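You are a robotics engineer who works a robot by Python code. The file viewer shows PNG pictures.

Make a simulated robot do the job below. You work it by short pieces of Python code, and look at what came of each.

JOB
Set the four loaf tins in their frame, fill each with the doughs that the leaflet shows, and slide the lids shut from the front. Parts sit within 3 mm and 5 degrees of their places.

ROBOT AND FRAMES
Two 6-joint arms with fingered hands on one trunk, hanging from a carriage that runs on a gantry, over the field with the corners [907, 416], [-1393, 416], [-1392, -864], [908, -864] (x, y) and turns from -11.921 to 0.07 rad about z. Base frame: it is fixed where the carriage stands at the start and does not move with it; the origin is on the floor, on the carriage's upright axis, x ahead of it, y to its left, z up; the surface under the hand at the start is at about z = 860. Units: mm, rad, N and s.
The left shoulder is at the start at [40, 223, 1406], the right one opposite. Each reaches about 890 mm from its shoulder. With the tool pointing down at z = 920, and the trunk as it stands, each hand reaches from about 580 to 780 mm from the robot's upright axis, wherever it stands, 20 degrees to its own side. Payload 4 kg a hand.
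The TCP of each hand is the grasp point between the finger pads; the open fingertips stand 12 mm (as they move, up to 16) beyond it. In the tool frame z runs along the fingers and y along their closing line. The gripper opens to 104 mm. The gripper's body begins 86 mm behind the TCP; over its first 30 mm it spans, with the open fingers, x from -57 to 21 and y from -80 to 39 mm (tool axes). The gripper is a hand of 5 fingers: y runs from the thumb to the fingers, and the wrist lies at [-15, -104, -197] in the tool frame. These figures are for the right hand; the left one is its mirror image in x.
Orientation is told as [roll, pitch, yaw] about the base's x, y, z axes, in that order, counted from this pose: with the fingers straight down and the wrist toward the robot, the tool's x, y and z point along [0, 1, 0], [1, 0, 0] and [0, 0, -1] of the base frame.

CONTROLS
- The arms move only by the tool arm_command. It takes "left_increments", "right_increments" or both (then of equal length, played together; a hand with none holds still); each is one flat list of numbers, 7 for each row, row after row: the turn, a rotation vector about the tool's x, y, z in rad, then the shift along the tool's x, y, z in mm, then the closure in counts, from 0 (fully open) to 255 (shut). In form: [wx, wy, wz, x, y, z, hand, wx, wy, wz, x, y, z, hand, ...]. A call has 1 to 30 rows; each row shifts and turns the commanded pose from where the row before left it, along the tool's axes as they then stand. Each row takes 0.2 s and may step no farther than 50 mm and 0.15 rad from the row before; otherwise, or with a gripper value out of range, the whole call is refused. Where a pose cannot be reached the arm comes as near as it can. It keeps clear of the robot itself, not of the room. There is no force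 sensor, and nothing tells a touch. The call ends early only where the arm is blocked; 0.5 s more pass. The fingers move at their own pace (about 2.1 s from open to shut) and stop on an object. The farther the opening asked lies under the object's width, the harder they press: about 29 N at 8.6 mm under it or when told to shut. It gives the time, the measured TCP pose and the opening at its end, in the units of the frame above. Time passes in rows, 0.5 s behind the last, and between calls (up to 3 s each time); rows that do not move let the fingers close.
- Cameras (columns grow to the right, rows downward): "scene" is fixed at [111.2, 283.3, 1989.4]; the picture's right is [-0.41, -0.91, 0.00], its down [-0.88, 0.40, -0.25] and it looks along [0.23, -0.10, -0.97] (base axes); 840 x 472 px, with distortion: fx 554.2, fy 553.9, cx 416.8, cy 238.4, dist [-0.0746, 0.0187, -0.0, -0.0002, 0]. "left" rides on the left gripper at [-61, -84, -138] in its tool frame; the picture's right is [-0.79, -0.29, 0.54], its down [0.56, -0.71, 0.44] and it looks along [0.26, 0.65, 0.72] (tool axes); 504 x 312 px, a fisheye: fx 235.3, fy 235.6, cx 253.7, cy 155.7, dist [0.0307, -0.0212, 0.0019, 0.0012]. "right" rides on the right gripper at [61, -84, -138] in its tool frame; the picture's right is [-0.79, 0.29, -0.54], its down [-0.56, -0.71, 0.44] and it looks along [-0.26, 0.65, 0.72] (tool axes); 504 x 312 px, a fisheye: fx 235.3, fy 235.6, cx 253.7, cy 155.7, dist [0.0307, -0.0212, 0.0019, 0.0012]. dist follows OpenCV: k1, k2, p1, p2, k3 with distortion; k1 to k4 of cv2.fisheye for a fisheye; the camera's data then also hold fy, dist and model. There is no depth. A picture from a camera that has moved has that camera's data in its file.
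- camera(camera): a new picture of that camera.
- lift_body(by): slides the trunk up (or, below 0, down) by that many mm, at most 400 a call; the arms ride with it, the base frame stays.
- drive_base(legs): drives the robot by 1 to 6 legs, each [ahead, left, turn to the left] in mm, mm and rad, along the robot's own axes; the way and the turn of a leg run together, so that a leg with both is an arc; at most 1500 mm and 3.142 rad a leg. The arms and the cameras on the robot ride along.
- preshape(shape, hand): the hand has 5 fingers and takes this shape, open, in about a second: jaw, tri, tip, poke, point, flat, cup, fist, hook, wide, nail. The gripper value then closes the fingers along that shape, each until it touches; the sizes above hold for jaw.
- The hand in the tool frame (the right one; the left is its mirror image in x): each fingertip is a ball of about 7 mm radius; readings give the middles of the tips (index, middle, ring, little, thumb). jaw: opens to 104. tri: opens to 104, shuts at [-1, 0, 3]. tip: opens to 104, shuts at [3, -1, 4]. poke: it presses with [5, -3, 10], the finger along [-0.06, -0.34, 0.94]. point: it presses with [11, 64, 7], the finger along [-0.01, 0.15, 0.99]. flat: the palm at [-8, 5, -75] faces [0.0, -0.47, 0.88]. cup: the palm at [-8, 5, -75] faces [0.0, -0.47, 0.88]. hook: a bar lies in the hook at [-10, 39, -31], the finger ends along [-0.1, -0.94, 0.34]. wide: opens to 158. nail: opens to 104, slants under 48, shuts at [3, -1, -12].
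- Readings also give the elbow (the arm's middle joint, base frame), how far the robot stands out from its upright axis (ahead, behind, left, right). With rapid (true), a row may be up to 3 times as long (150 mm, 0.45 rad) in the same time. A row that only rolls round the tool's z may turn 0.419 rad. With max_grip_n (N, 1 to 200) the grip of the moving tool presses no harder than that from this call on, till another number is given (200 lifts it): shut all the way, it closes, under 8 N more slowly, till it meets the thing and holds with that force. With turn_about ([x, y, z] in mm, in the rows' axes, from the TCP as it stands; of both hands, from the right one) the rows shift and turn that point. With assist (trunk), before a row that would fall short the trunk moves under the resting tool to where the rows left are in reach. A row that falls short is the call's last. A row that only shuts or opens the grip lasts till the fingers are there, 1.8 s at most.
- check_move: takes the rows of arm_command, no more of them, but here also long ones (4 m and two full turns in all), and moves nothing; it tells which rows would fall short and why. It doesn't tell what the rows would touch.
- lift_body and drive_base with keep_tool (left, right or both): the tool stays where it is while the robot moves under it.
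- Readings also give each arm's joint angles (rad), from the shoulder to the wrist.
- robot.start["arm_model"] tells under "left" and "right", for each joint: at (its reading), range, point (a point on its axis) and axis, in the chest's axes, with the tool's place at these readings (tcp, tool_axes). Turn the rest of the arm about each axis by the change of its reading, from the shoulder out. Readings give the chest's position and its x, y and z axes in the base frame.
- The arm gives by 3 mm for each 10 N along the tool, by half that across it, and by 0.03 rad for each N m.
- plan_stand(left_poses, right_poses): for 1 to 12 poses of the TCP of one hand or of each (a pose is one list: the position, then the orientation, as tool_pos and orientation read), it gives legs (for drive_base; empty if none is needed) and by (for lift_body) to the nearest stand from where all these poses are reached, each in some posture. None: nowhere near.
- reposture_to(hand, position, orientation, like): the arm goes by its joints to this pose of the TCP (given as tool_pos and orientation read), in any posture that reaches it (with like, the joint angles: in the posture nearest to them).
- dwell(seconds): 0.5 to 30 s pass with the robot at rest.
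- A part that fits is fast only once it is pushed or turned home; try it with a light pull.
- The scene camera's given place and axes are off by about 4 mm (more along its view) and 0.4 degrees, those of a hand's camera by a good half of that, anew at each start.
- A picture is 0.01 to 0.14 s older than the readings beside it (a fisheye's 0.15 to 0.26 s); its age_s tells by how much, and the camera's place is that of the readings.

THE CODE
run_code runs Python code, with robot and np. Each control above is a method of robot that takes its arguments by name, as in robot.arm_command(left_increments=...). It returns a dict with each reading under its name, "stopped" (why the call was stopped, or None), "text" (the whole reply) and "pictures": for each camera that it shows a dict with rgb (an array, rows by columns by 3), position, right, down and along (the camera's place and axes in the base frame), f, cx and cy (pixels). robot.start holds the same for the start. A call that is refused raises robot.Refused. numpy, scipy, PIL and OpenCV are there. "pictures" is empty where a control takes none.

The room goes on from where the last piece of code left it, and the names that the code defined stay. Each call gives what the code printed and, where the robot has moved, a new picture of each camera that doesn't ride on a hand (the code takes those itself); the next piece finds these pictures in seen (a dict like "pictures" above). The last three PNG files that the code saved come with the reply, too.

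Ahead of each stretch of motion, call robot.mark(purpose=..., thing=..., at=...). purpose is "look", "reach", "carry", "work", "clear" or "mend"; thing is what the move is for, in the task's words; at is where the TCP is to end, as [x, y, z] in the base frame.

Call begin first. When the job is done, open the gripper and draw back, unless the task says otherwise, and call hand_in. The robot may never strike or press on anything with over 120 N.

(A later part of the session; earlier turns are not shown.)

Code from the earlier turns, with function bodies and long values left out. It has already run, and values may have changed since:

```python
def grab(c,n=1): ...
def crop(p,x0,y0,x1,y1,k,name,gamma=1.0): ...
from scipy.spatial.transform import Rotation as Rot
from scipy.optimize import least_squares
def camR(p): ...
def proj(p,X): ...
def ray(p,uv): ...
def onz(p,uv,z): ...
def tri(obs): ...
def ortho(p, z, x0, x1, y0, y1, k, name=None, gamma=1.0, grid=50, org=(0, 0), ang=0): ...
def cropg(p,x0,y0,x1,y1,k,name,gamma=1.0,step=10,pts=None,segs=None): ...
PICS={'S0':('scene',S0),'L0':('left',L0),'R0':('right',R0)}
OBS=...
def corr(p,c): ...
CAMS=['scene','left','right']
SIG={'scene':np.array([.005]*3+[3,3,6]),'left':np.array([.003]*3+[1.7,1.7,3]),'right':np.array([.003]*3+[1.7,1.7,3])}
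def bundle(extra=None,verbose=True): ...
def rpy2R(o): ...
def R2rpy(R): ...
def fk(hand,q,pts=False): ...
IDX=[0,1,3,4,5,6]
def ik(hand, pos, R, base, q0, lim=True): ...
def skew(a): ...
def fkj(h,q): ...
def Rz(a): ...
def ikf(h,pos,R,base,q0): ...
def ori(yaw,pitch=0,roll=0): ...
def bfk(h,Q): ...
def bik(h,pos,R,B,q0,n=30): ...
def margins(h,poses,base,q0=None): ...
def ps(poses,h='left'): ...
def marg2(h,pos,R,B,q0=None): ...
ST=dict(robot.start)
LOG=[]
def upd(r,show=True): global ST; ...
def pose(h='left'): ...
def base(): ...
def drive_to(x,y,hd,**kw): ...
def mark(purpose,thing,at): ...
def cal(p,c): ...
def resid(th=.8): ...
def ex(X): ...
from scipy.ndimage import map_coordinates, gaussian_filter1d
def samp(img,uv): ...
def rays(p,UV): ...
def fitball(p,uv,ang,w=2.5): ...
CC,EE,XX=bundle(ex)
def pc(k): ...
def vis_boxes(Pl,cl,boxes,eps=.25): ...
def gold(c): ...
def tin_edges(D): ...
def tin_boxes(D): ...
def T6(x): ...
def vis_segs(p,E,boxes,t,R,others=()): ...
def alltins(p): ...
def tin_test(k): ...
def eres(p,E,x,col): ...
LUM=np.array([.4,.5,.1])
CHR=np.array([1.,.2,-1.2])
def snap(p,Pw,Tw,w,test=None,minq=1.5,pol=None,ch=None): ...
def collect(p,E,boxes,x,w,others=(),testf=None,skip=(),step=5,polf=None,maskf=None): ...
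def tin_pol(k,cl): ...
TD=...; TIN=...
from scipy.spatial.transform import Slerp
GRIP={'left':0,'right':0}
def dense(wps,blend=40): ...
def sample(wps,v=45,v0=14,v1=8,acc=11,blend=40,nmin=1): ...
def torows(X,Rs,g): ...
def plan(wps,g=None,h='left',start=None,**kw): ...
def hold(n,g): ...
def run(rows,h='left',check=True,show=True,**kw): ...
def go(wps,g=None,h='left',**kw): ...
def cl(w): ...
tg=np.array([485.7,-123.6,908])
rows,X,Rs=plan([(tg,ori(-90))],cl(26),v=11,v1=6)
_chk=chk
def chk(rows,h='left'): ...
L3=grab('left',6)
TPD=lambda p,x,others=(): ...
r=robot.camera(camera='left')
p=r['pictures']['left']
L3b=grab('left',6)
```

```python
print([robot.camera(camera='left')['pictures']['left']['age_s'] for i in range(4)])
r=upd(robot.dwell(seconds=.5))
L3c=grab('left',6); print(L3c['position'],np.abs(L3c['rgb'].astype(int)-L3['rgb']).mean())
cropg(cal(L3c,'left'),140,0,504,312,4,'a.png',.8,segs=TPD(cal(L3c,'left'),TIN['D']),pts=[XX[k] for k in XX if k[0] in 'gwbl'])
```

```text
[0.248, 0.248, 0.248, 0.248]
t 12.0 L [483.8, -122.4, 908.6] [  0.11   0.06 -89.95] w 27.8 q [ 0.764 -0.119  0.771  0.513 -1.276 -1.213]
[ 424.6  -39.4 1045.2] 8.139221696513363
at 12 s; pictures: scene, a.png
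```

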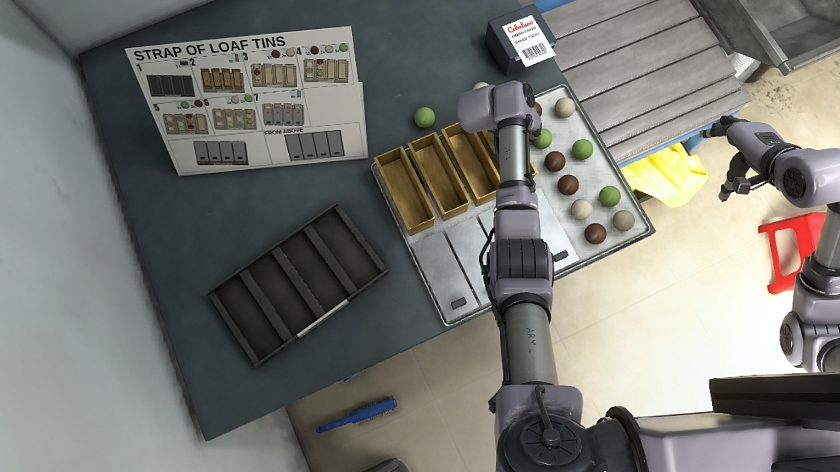

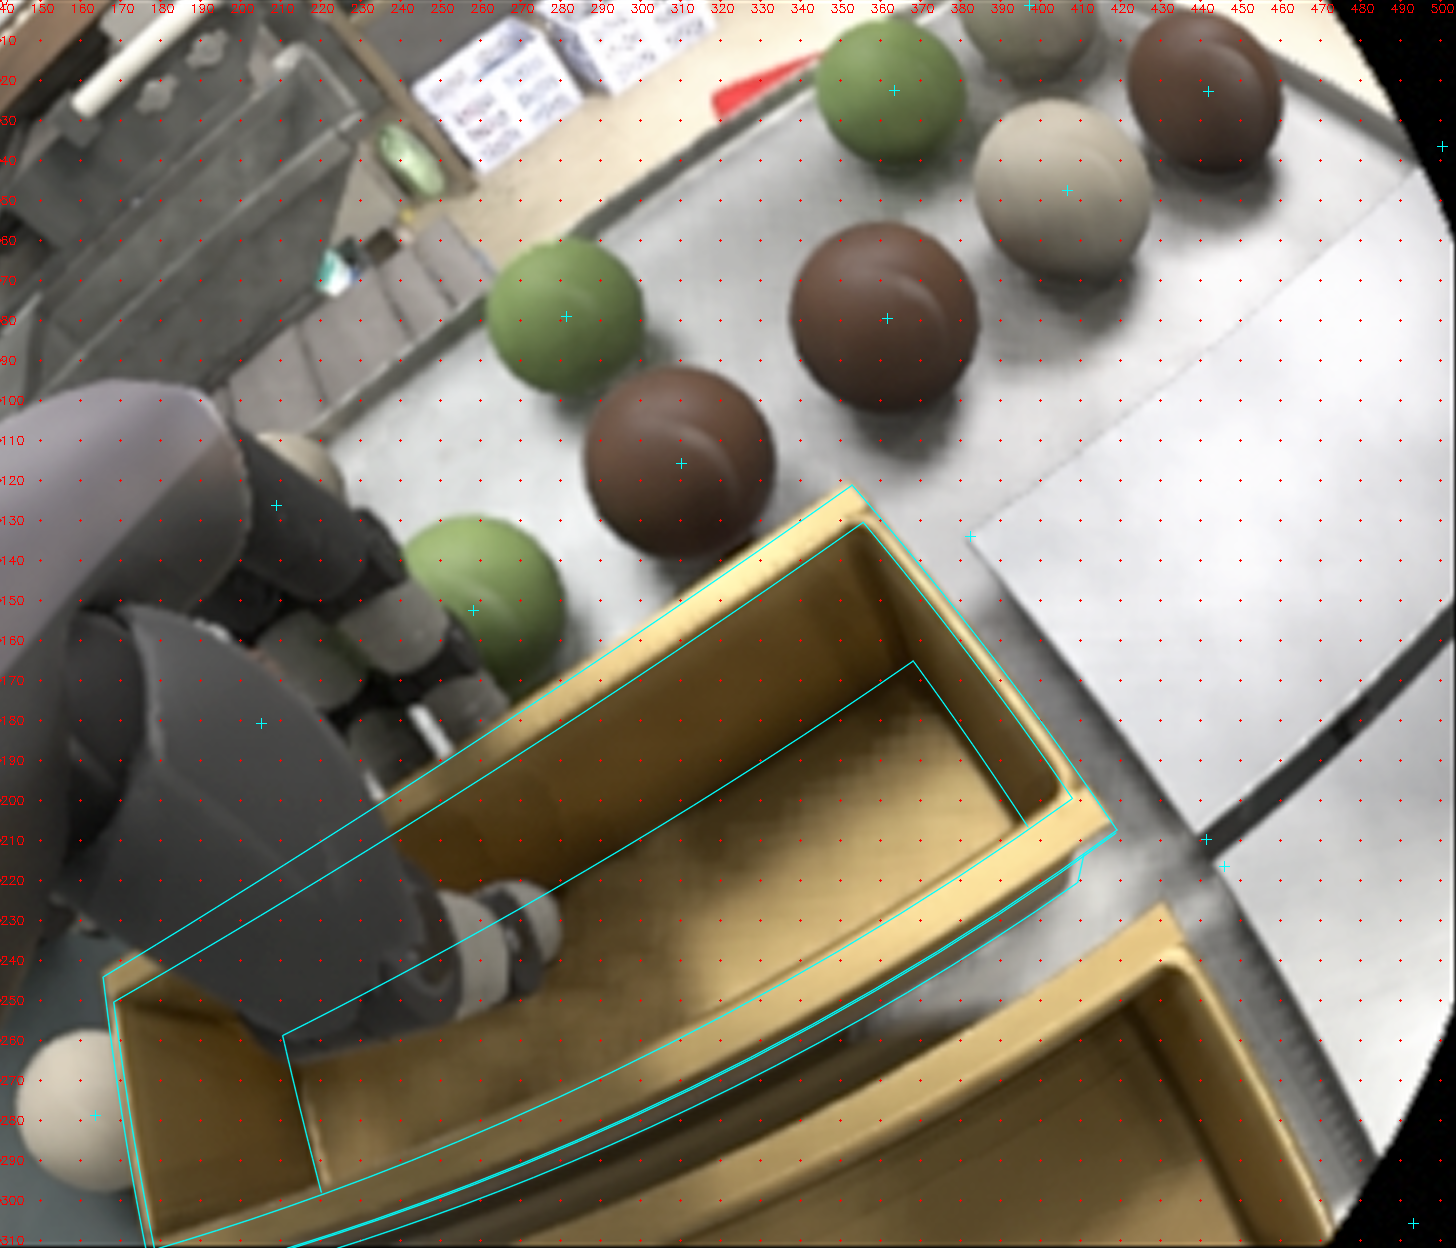

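```python
def addballs(key,names,cam=None):
    p=PICS[key][1]; q=corr(p,CC[PICS[key][0]]); o=OBS.setdefault(key,{})
    for n in names:
        u=proj(q,XX[n]); d=np.linalg.norm(XX[n]-q['position']); uv,a,e=fitball(p,u,np.arcsin(22.5/d))
        print(n,(uv-u).round(1),round(d*np.sin(a),1),round(e,2),end='; ')
        if e<.25 and abs(d*np.sin(a)-22.5)<.8: o[n]=tuple(uv)
    print()
PICS['L3']=('left',L3c); OBS['L3']=dict(DFR=(353,120.5),DFL=(417.5,205.5),CFR=(431.5,225),l4BR=(381.5,134.5),l4BL=(439,208),l3BR=(443,215),DBR=(165.8,244))
addballs('L3',['g3','b2','b3','w3','g4','b4','g2','w1'])
ESIG={'L1':3,'L2':2}
def bundle(extra=None,verbose=True):
    names=sorted({n for o in OBS.values() for n in o if sum(n in oo for oo in OBS.values())>1})
    X0=np.array([XX[n] if n in XX else tri([(corr(PICS[k][1],CC[PICS[k][0]]),o[n]) for k,o in OBS.items() if n in o])[0] for n in names])
    hp=[k for k in OBS if PICS[k][0]!='scene']
    def unpack(x):
        return {c:x[6*i:6*i+6] for i,c in enumerate(CAMS)},{k:x[18+6*i:24+6*i] for i,k in enumerate(hp)},dict(zip(names,x[18+6*len(hp):].reshape(-1,3)))
    def f(x):
        C,E,X=unpack(x); r=[C[c]/SIG[c] for c in CAMS]+[E[k]/np.array([.0012]*3+[.35]*3)/ESIG.get(k,1) for k in hp]
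        for k,o in OBS.items():
            p=corr(PICS[k][1],C[PICS[k][0]]+E.get(k,0)); ns=[n for n in o if n in X]
            r.append(((proj(p,[X[n] for n in ns])-np.array([o[n] for n in ns]))/np.array([[.2 if n[0] in 'gwb' else .5] for n in ns])).ravel())
        if extra: r.append(np.array(extra(X)))
        return np.concatenate(r)
    s=least_squares(f,np.r_[np.concatenate([CC[c] for c in CAMS]),np.zeros(6*len(hp)),X0.ravel()],x_scale='jac',max_nfev=15)
    C,E,X=unpack(s.x)
    if verbose:
        print('rms',np.sqrt(np.mean(s.fun**2)))
        for c in C: print(c,C[c][:3]*1000,C[c][3:])
    return C,E,X
CC,EE,XX=bundle(ex); resid(); print({k:np.r_[v[:3]*1000,v[3:]].round(1) for k,v in EE.items()})
for k in XX: print(k,XX[k].round(1),end='; ')
def fit_tin(p,x0,free=(0,1,2,3,4,5),ws=(4,2.5,1.5),others=(),prior=None):
    x=np.array(x0,float); free=list(free); E=tin_edges(TD); Bx=tin_boxes(TD)
    for w in ws:
        col=collect(p,E,Bx,x,w,others,tin_test,polf=tin_pol,step=3)
        def f(v):
            y=x.copy(); y[free]=v; return eres(p,E,y,col)
        s=least_squares(f,x[free],loss='cauchy',f_scale=max(.3,w/5),x_scale=np.array([1,1,1,.01,.01,.01])[free]); x[free]=s.x
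    return x,{c[0]:(len(c[1]),round(float(np.median(eres(p,E,x,[c]))),2)) for c in col}
x,info=fit_tin(pc('L3'),TIN['D']); print('\n',x[:3],np.degrees(x[3:]),info)
```

```text
g3 [-0.   0.3] 22.2 0.2; b2 [-0.4  0.1] 22.3 0.15; b3 [-0.8  0.2] 22.4 0.08; w3 [-0.9  0.2] 22.7 0.09; g4 [-0.5  0.7] 22.4 0.11; b4 [-0.8  0.2] 22.4 0.08; g2 [-0.3  0.4] 23.0 0.12; w1 [ 0.7 -1.3] 22.8 0.06; 
rms 0.5159492799324789
scene [-8.836 -3.079 -3.002] [-1.31  -1.281 -7.325]
left [ 2.714  0.655 -0.412] [-0.033 -1.774  2.644]
right [ 1.278 -1.791  0.831] [0.533 1.848 1.401]
L0 {}
R0 {'CFR': [-1.1, 0.0], 'l4BL': [0.7, 0.9]}
S0 {}
L1 {}
L2 {}
L3 {}
{'L0': array([ 0.7,  0.5, -0.3, -0. ,  0.2,  0.1]), 'R0': array([ 0.2, -0.3,  0.1,  0. ,  0.1,  0. ]), 'L1': array([-1.9, -1.1,  1.4,  0.2, -1.7,  0.9]), 'L2': array([ 0.6, -1.2,  0.5, -0. , -0.4,  0.5]), 'L3': array([-0.2,  0.1, -0.1,  0. ,  0. , -0.3])}
ABL [572.8 170.6 919.8]; ABR [573.2 105.  919.8]; AFL [398.9 170.9 919.8]; AFR [399.7 105.3 919.8]; BBL [573.4  92.9 919.8]; BBR [573.3  26.9 919.8]; BFL [398.5  94.9 919.8]; BFR [398.9  27.4 919.8]; CBL [573.1  14.4 919.8]; CBR [573.4 -51.4 919.8]; CFL [399.1  13.6 919.8]; CFR [398.7 -51.1 919.8]; CbFL [399.2   9.  867.2]; CbFR [399.6 -45.7 867.2]; DBL [573.  -63.6 919.8]; DBR [ 573.7 -129.4  919.8]; DFL [399.2 -63.5 919.7]; DFR [ 398.8 -129.2  919.8]; DbFL [398.6 -68.2 867.2]; DbFR [ 398.7 -122.3  867.2]; b1 [ 546.1 -200.4  879.6]; b2 [ 418.  -189.7  879.5]; b3 [ 357.9 -189.8  879.5]; b4 [ 237.7 -189.9  879.4]; g1 [633.4  24.1 875.9]; g2 [ 478.5 -189.6  879.3]; g3 [ 418.1 -260.   879.5]; g4 [ 297.8 -260.2  879.2]; k3BL [230.8  -3.8 893.8]; k3BR [231.5 -33.  893.8]; k3FL [218.7  -3.8 893.8]; k3FR [218.9 -32.3 893.8]; k4BL [232.3 -82.3 893.7]; k4BR [ 231.5 -110.5  893.8]; k4FL [219.5 -82.7 893.8];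 k4FR [ 219.2 -110.6  893.8]; l3BL [379.5  17.3 878.1]; l3BR [379.3 -54.3 878.1]; l3FR [201.9 -54.4 878.1]; l4BL [379.2 -59.9 878.2]; l4BR [ 379.6 -132.1  878.1]; l4FL [201.8 -60.2 878.1]; l4FR [ 202.5 -132.6  878.1]; w1 [ 636.9 -120.8  876.2]; w2 [ 524.2 -273.6  879.5]; w3 [ 297.6 -189.9  879.5]; w4 [ 238.1 -260.   879.5]; 
 [485.806 -96.95  920.042] [ 0.068 -0.238  0.133] {'rimuL': (44, -0.03), 'botL': (36, -0.03), 'rimoR': (30, 0.17), 'rimiR': (35, -0.07), 'rimoB': (19, -0.22), 'rimiB': (14, 0.21), 'rimoF': (16, -0.08), 'rimiF': (10, 1.22), 'verFL': (6, 1.09)}
at 12 s; pictures: none, as the robot has not moved
```

```python
def inhand(x,h='left'):
    p,R=pose(h); t,Rt=T6(x); return R.T@(t-p),R.T@Rt
def world(rel,ps=None):
    p,R=ps or pose(); return np.r_[p+R@rel[0],Rot.from_matrix(R@rel[1]).as_euler('xyz')]
REL=inhand(x); REL=(REL[0]+[0,-1.8,0],REL[1])
p0=pose()[0]; tg=p0+[0,0,85]
mark('reach','first loaf tin',p0)
run(hold(1,255),check=False); print(ST['left_fingertips'])
mark('carry','first loaf tin',tg)
rows,X,Rs=plan([(tg,ori(-90))],255,v=25,v0=8,v1=8); run(rows+hold(2,255)); print(ST['left_fingertips'])
L4=cal(grab('left',6),'left')
cropg(L4,140,60,504,312,4,'a.png',.8,segs=TPD(L4,world(REL)))
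```

```text
t 13.7 L [483.7, -122.2, 908.8] [  0.11   0.06 -89.95] w 0.2 q [ 0.764 -0.119  0.773  0.511 -1.276 -1.213]
[[-5.9, 4.5, 4.1], [10.4, 4.3, 3.4], [26.1, -6.7, -55.8], [42.0, -9.5, -61.7], [0.0, -9.1, 2.9]]
t 16.0 L [489.1, -122.9, 991.5] [  0.    -0.06 -90.07] w 0.2 q [ 0.744 -0.133  1.072  0.475 -1.518 -1.073]
[[-5.9, 4.4, 4.1], [10.4, 4.2, 3.2], [27.1, -4.8, -65.8], [42.6, -6.6, -70.2], [-0.4, -7.6, 3.4]]
at 16 s; pictures: scene, a.png
```

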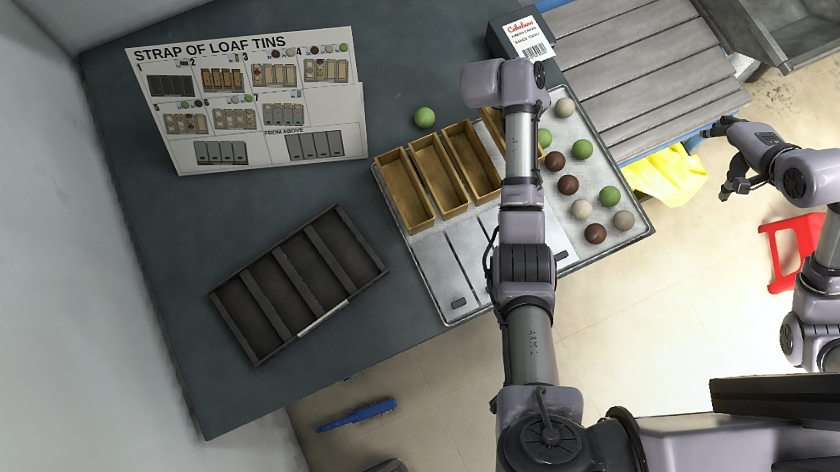

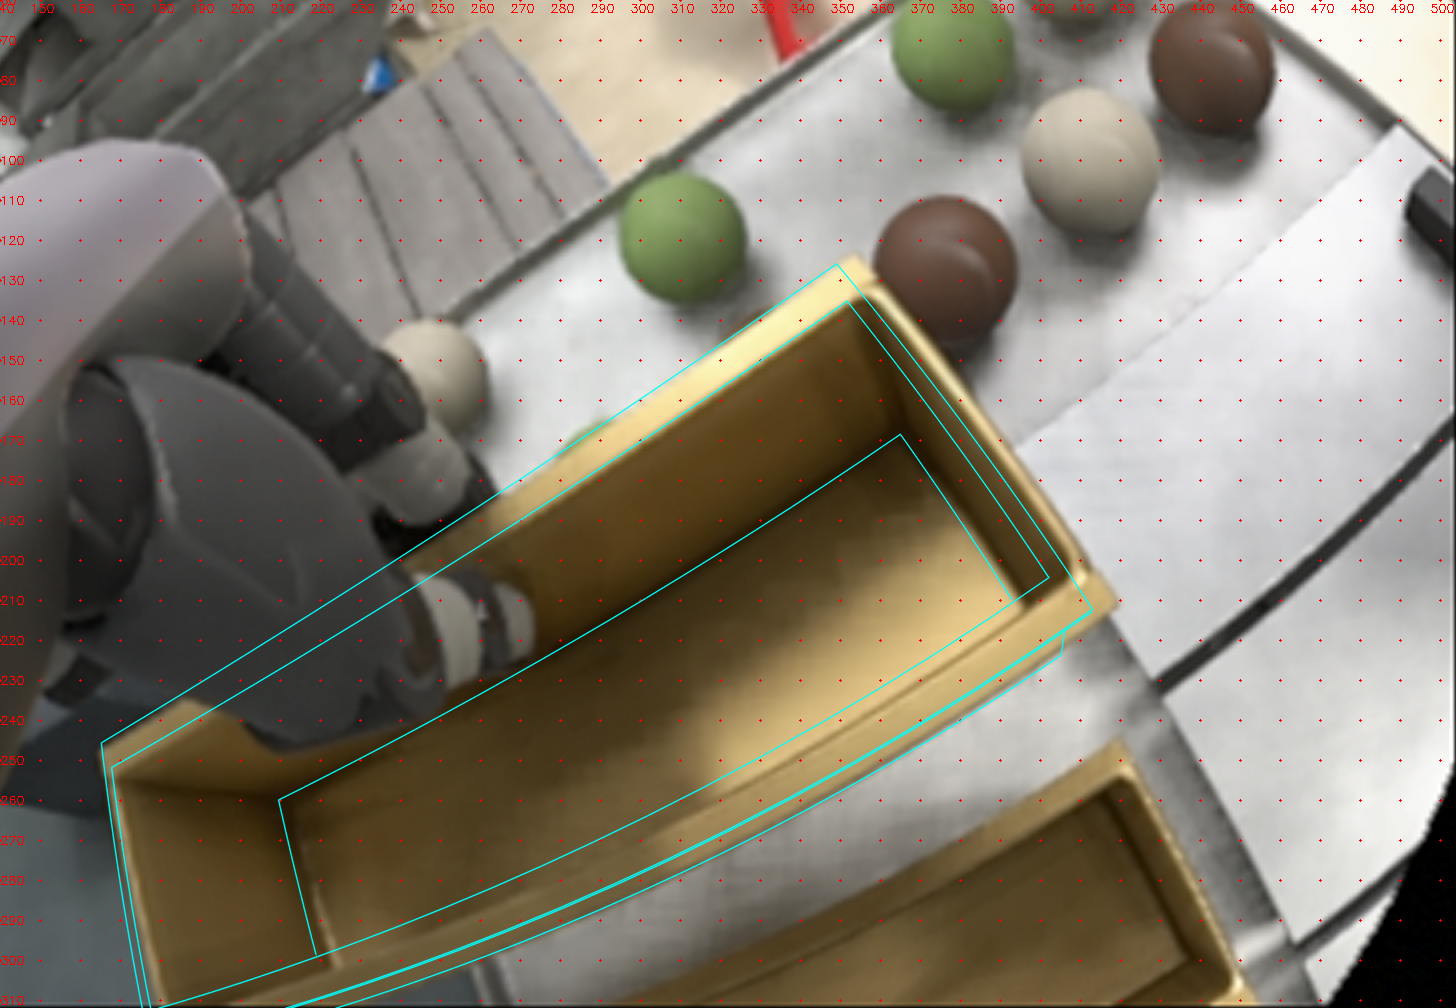

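```python
x,info=fit_tin(L4,world(REL),ws=(6,4,2.5,1.5)); print(x[:3],np.degrees(x[3:]),info); REL=inhand(x); print(REL[0])
cropg(L4,140,60,504,312,4,'a.png',.8,segs=TPD(L4,x))
def jerr(st,pcmd,Rcmd):
    q=np.array(st['left_joint angles'])[IDX]; J=fkj('left',q)[2]; Rb=np.array(st['chest axes']).T
    e=np.r_[Rb.T@(np.array(st['left_tool_pos'])-pcmd),200*Rb.T@Rot.from_matrix(rpy2R(st['left_orientation'])@Rcmd.T).as_rotvec()]
    return np.linalg.solve(J,e)
for l in LOG: print(l['clock'],l['left_tool_pos'],l['left_orientation'],l['left_joint angles'],l['chest position'],l['robot x, y, heading'])
print(jerr(LOG[2],[484,-122,1030],ori(-90))); print(jerr(LOG[3],[486.3,-122.9,907.8],ori(-90))); print(jerr(LOG[-1],[486.3,-122.9,992.8],ori(-90)))
```

```text
[ 487.641  -93.715 1003.243] [-2.384 -0.228  0.744] {'rimuL': (39, -0.01), 'botL': (52, 0.02), 'rimoR': (30, 0.05), 'rimiR': (36, -0.1), 'rimoB': (18, -0.26), 'rimiB': (16, 0.21), 'rimoF': (19, -0.59), 'rimiF': (10, 0.75), 'verFL': (2, -1.26)}
[ -1.494 -29.172 -11.773]
1.8 [379.3, 29.3, 1063.7] [-0.009, 0.001, -0.38] [0.182, 0.304, 0.0, 2.119, -2.861, 1.632, -2.985] [-141.0, 12.0, 1406.1] [-141.1, 9.3, -0.375]
2.7 [379.0, 29.2, 1063.8] [-0.009, 0.001, -0.38] [0.182, 0.304, 0.0, 2.119, -2.861, 1.632, -2.983] [-141.3, 12.1, 1406.1] [-141.6, 9.4, -0.377]
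8.8 [483.4, -122.7, 1030.2] [0.0, 0.001, -1.572] [0.744, -0.143, 0.0, 1.196, 0.466, -1.627, -1.014] [-141.3, 12.1, 1406.1] [-141.6, 9.4, -0.377]
11.5 [483.7, -122.5, 908.4] [0.0, 0.001, -1.57] [0.766, -0.119, 0.0, 0.768, 0.513, -1.274, -1.215] [-141.3, 12.1, 1406.1] [-141.6, 9.4, -0.377]
12.0 [483.8, -122.4, 908.6] [0.002, 0.001, -1.57] [0.764, -0.119, 0.0, 0.771, 0.513, -1.276, -1.213] [-141.3, 12.1, 1406.1] [-141.6, 9.4, -0.377]
13.7 [483.7, -122.2, 908.8] [0.002, 0.001, -1.57] [0.764, -0.119, 0.0, 0.773, 0.511, -1.276, -1.213] [-141.3, 12.2, 1406.1] [-141.6, 9.4, -0.377]
16.0 [489.1, -122.9, 991.5] [0.0, -0.001, -1.572] [0.744, -0.133, 0.0, 1.072, 0.475, -1.518, -1.073] [-141.3, 12.1, 1406.1] [-141.6, 9.4, -0.377]
[-0.    -0.002  0.001 -0.002 -0.001 -0.   ]
[-0.016 -0.003  0.031 -0.007 -0.013  0.009]
[ 0.01   0.004 -0.022  0.006  0.01  -0.007]
at 16 s; pictures: a.png
```

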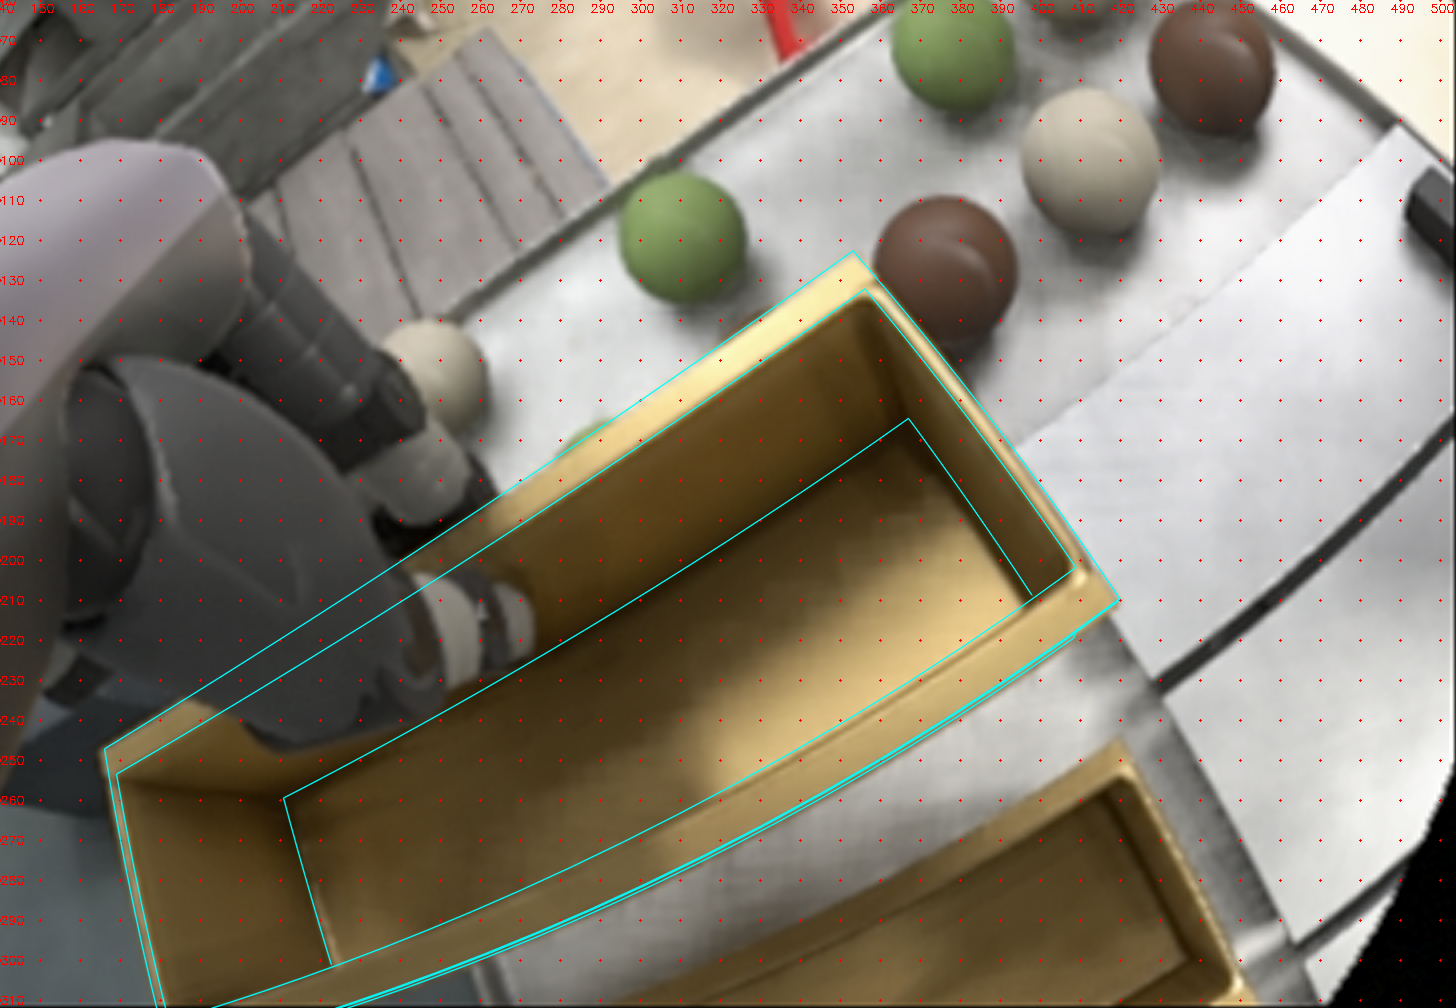

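```python
def cmd_est(h='left'):
    p,R=pose(h); tips=np.array(ST[h+'_fingertips']); out=[]
    for d in ([0,0,0],[.33,.33,.33],[.67,.67,.67]):
        r=robot.check_move(**{h+'_increments':[0,0,0]+d+[GRIP[h]]}); T=np.array(r[h+' fingertips at the last pose, as now bent (base frame)'])
        out.append((T-(tips+d)@R.T).mean(0))
    return np.mean(out,0)
print(cmd_est(),pose()[0])
xl=np.array([486.1,-96.5,919.9,0,0,0]); P3=pc('L3')
cropg(P3,300,110,440,260,10,'a.png',.8,step=0,segs=TPD(P3,xl))
cropg(L4,300,110,440,260,10,'b.png',.8,step=0,segs=TPD(L4,x))
cropg(L4,155,215,300,312,10,'c.png',.7,step=0,segs=TPD(L4,x))
```

```text
[ 486.705 -122.687  992.475] [ 489.1 -122.9  991.5]
at 16 s; pictures: scene, a.png, b.png, c.png
```

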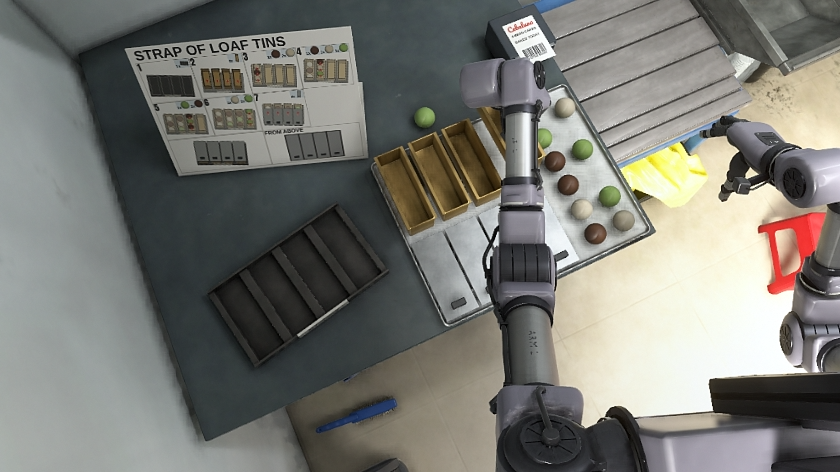

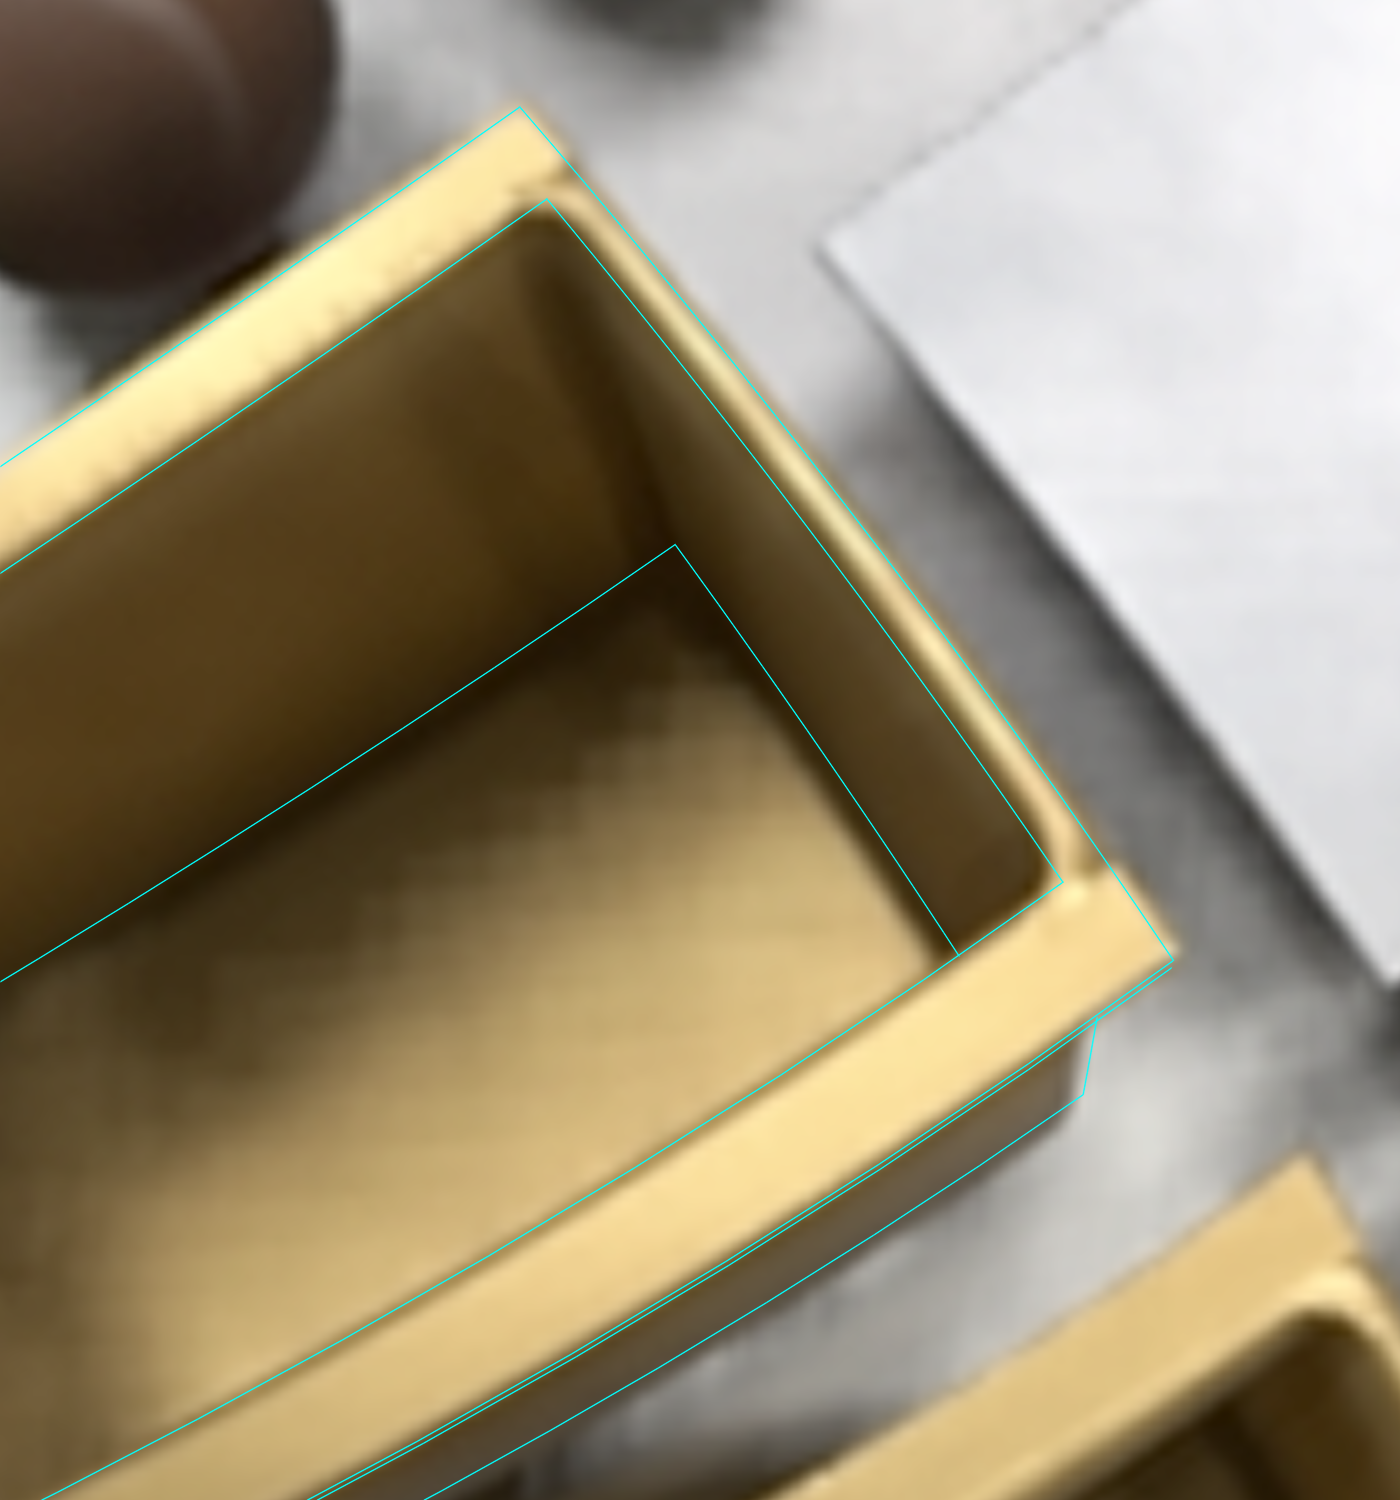

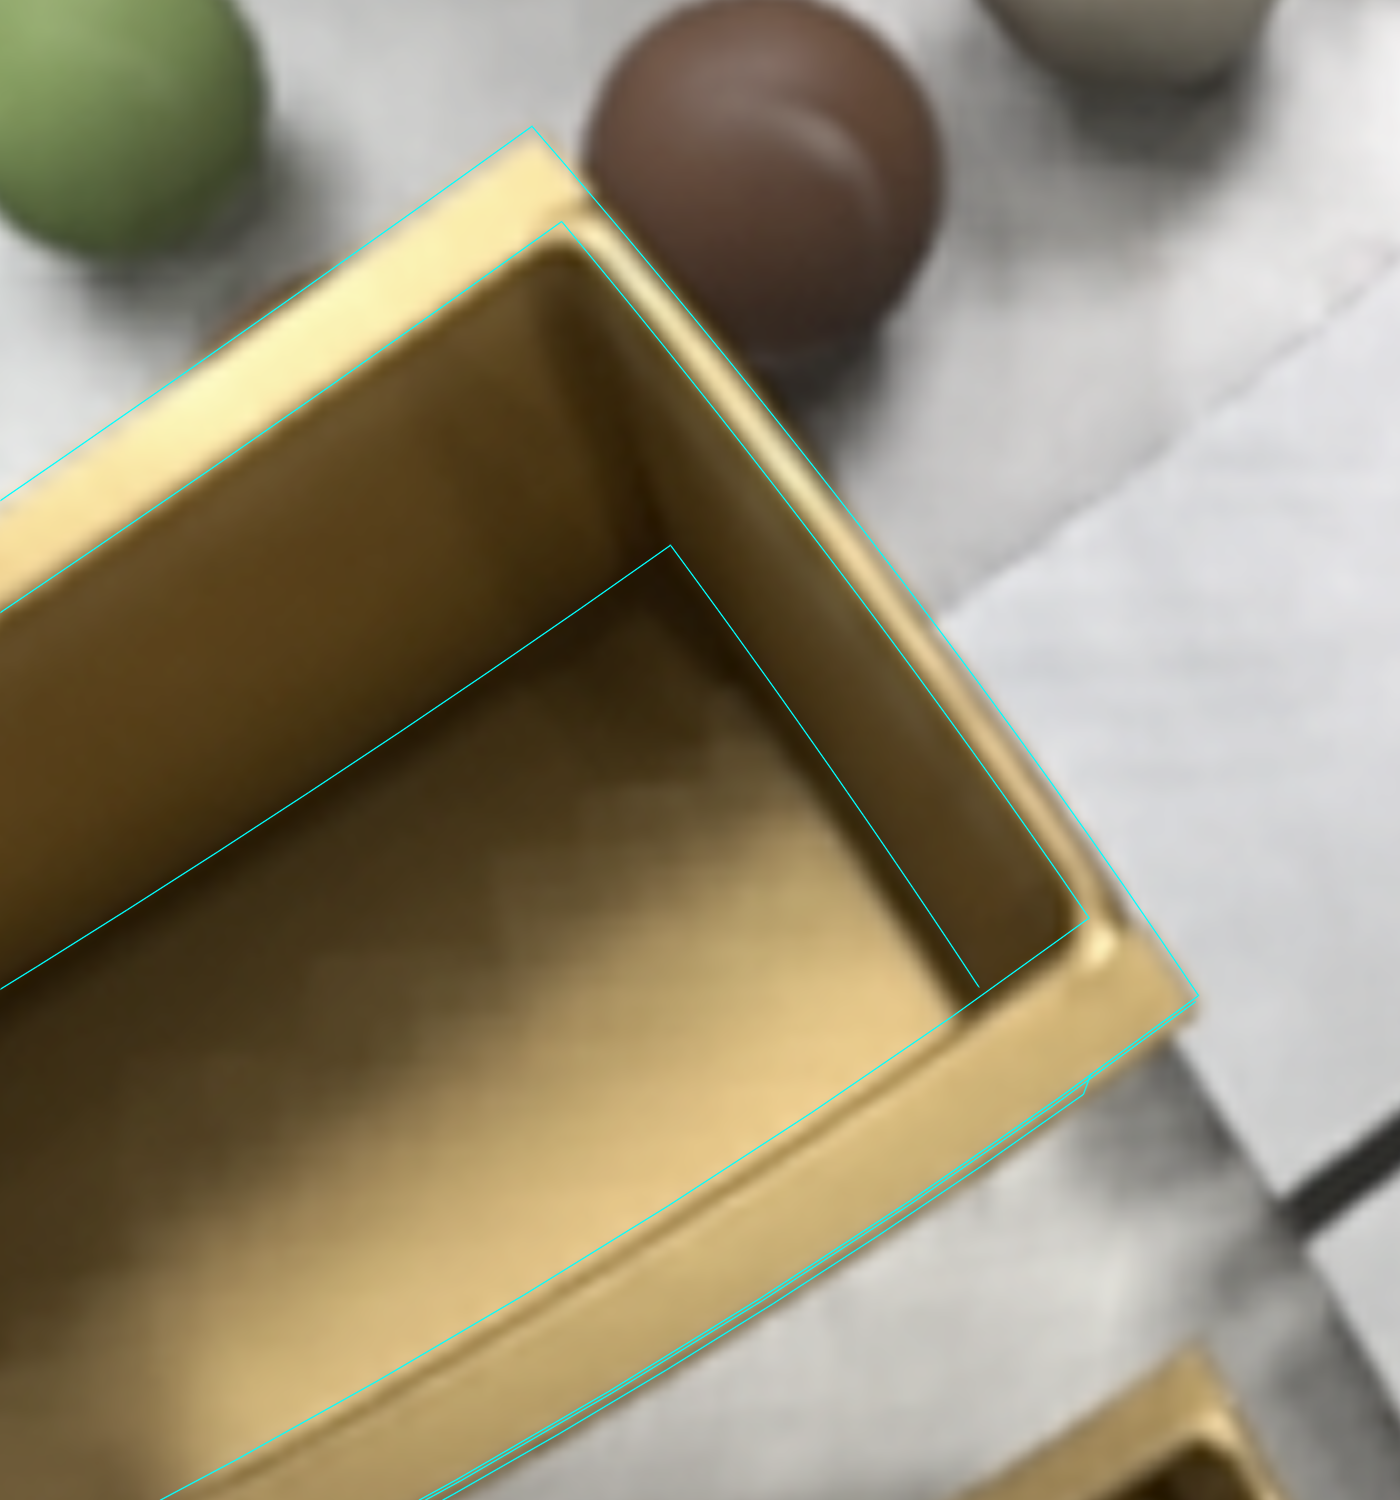

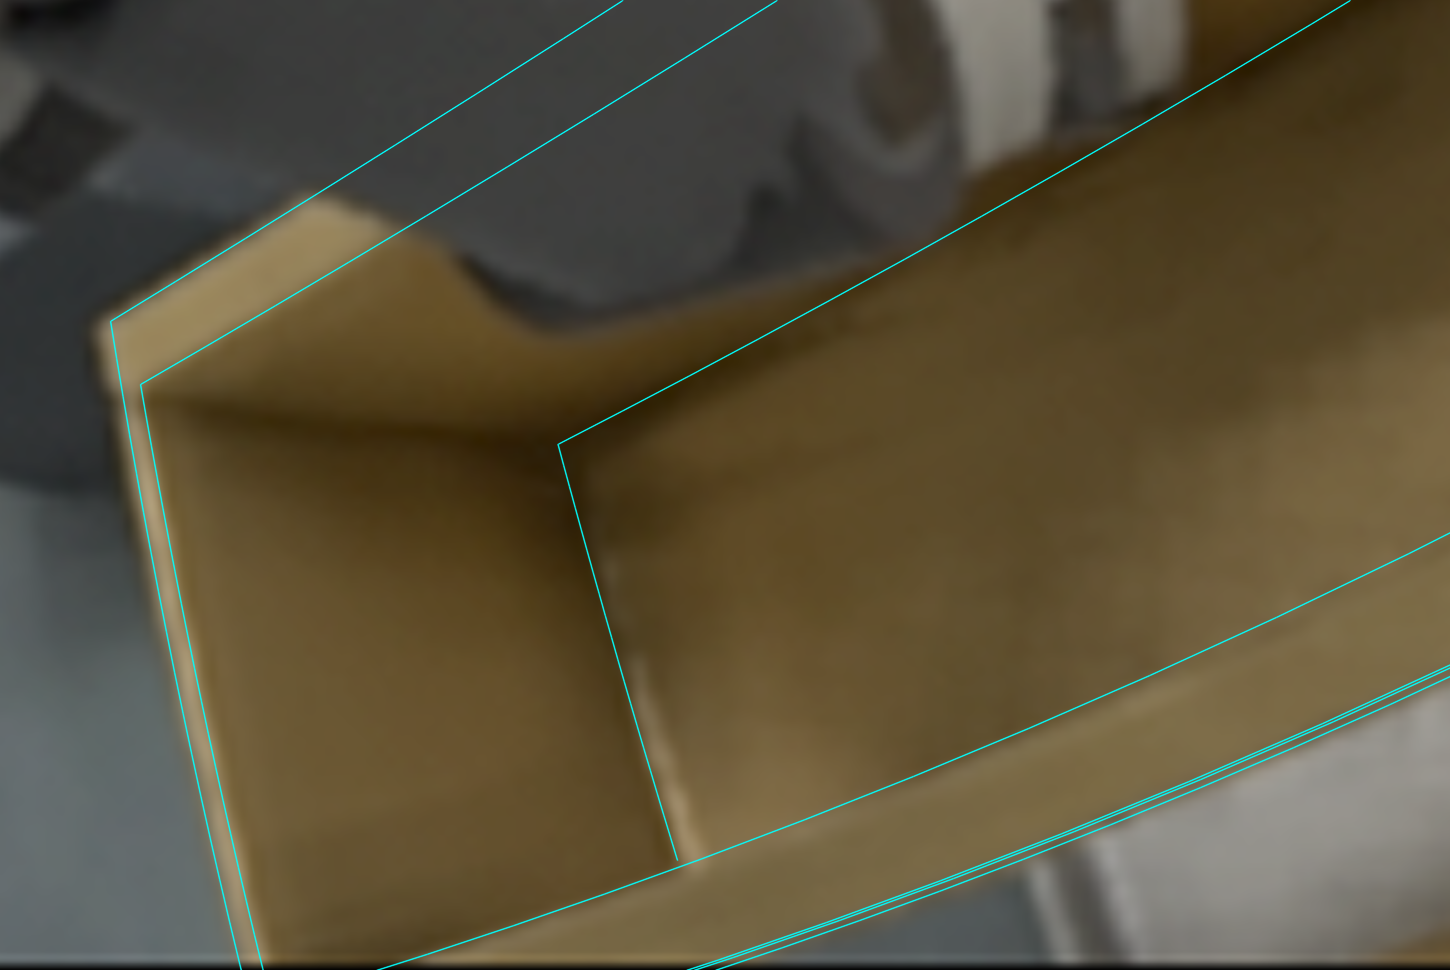

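```python
CMD={'left':(np.array([486.5,-122.8,992.6]),ori(-90))}
TE=tin_edges(TD)
PATCH=[]
for k,rng,ch,hw in [('rimoR',[(.04,.16),(.16,.28),(.28,.38),(.84,.97)],CHR,3),('rimiR',[(.04,.16),(.16,.28),(.28,.38),(.82,.95)],LUM,3),('rimiL',[(.08,.2),(.2,.32),(.32,.42)],LUM,3),('rimoL',[(.01,.05),(.06,.2),(.2,.35),(.35,.5)],LUM,2.5),('rimiF',[(.12,.5),(.5,.88)],LUM,2.5),('rimiB',[(.15,.5),(.5,.85)],LUM,2.5),('floR',[(.12,.26),(.26,.4)],LUM,5),('floF',[(.45,.7)],LUM,4),('floB',[(.5,.7)],LUM,4)]:
    for a,b in rng: PATCH.append((k,np.linspace(TE[k][0]+a*(TE[k][1]-TE[k][0]),TE[k][0]+b*(TE[k][1]-TE[k][0]),16),ch,hw))
def prof(p,Pl,x,ch,hw):
    t,R=T6(x); uv=proj(p,Pl@R.T+t); tt=np.gradient(uv,axis=0); tt/=np.linalg.norm(tt,axis=1)[:,None]; n=np.c_[-tt[:,1],tt[:,0]]
    s=np.arange(-hw,hw+.01,.1); c=samp(p['rgb'].astype(np.float32),uv[:,None]+n[:,None]*s[None,:,None]).mean(0)@ch
    return gaussian_filter1d(c,3,order=1,mode='nearest'),uv,n
def fit_ref(p,x0,ref,PATCH,ws=(4,2.5,1.5,1.),verbose=True,free=(0,1,2,3,4,5)):
    x=np.array(x0,float); free=list(free)
    for w in ws:
        ms=[]
        for k,Pl,ch,hw in PATCH:
            g0=prof(ref[0],Pl,ref[1],ch,hw)[0]; g,uv,n=prof(p,Pl,x,ch,hw+w); m=len(g0)
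            cc=np.array([g[i:i+m]@g0/(np.linalg.norm(g[i:i+m])*np.linalg.norm(g0)+1e-9) for i in range(len(g)-m+1)]); i=cc.argmax()
            if 0<i<len(cc)-1 and cc[i]>.6: ms.append((k,Pl,uv+n*(i*.1-w),n,cc[i]))
        def f(v):
            y=x.copy(); y[free]=v; t,R=T6(y); return np.array([((proj(p,Pl@R.T+t)-uv)*n).sum(1).mean()*(.5 if k[:3]=='flo' else 1) for k,Pl,uv,n,c in ms])
        s=least_squares(f,x[free],loss='soft_l1',f_scale=.25,x_scale=np.array([1,1,1,.01,.01,.01])[free]); x[free]=s.x
    if verbose: print(x[:3].round(1),np.degrees(x[3:]).round(2),len(ms),'/',len(PATCH),' '.join('%s:%.1f'%(m[0],r) for m,r in zip(ms,s.fun)))
    return x
REF=(P3,xl)
x2=fit_ref(L4,x,REF,PATCH)
x3=fit_ref(L4,x+[0,0,-1,-.05,0,0],REF,PATCH)
print(inhand(x2)[0])
cropg(L4,155,110,440,312,6,'b.png',.8,step=0,segs=TPD(L4,x2))
```

```text
[ 488.1  -93.3 1002.7] [-3.21 -0.04  0.49] 20 / 23 rimoR:-0.0 rimoR:0.1 rimoR:0.1 rimoR:-0.1 rimiR:-0.1 rimiR:-0.1 rimiR:-0.1 rimiR:-0.0 rimiL:0.1 rimiL:0.1 rimiL:0.1 rimoL:-0.1 rimiF:0.0 rimiF:0.0 rimiB:0.3 rimiB:-0.0 floR:-0.1 floR:0.2 floF:-0.2 floB:-0.2
[ 488.1  -93.3 1002.7] [-3.2  -0.05  0.48] 20 / 23 rimoR:-0.0 rimoR:0.1 rimoR:0.1 rimoR:-0.1 rimiR:-0.1 rimiR:-0.2 rimiR:-0.1 rimiR:-0.1 rimiL:0.1 rimiL:0.1 rimiL:0.1 rimoL:-0.1 rimiF:0.0 rimiF:0.0 rimiB:0.2 rimiB:-0.0 floR:-0.1 floR:0.2 floF:-0.1 floB:-0.1
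[ -1.047 -29.561 -11.227]
at 16 s; pictures: b.png
```

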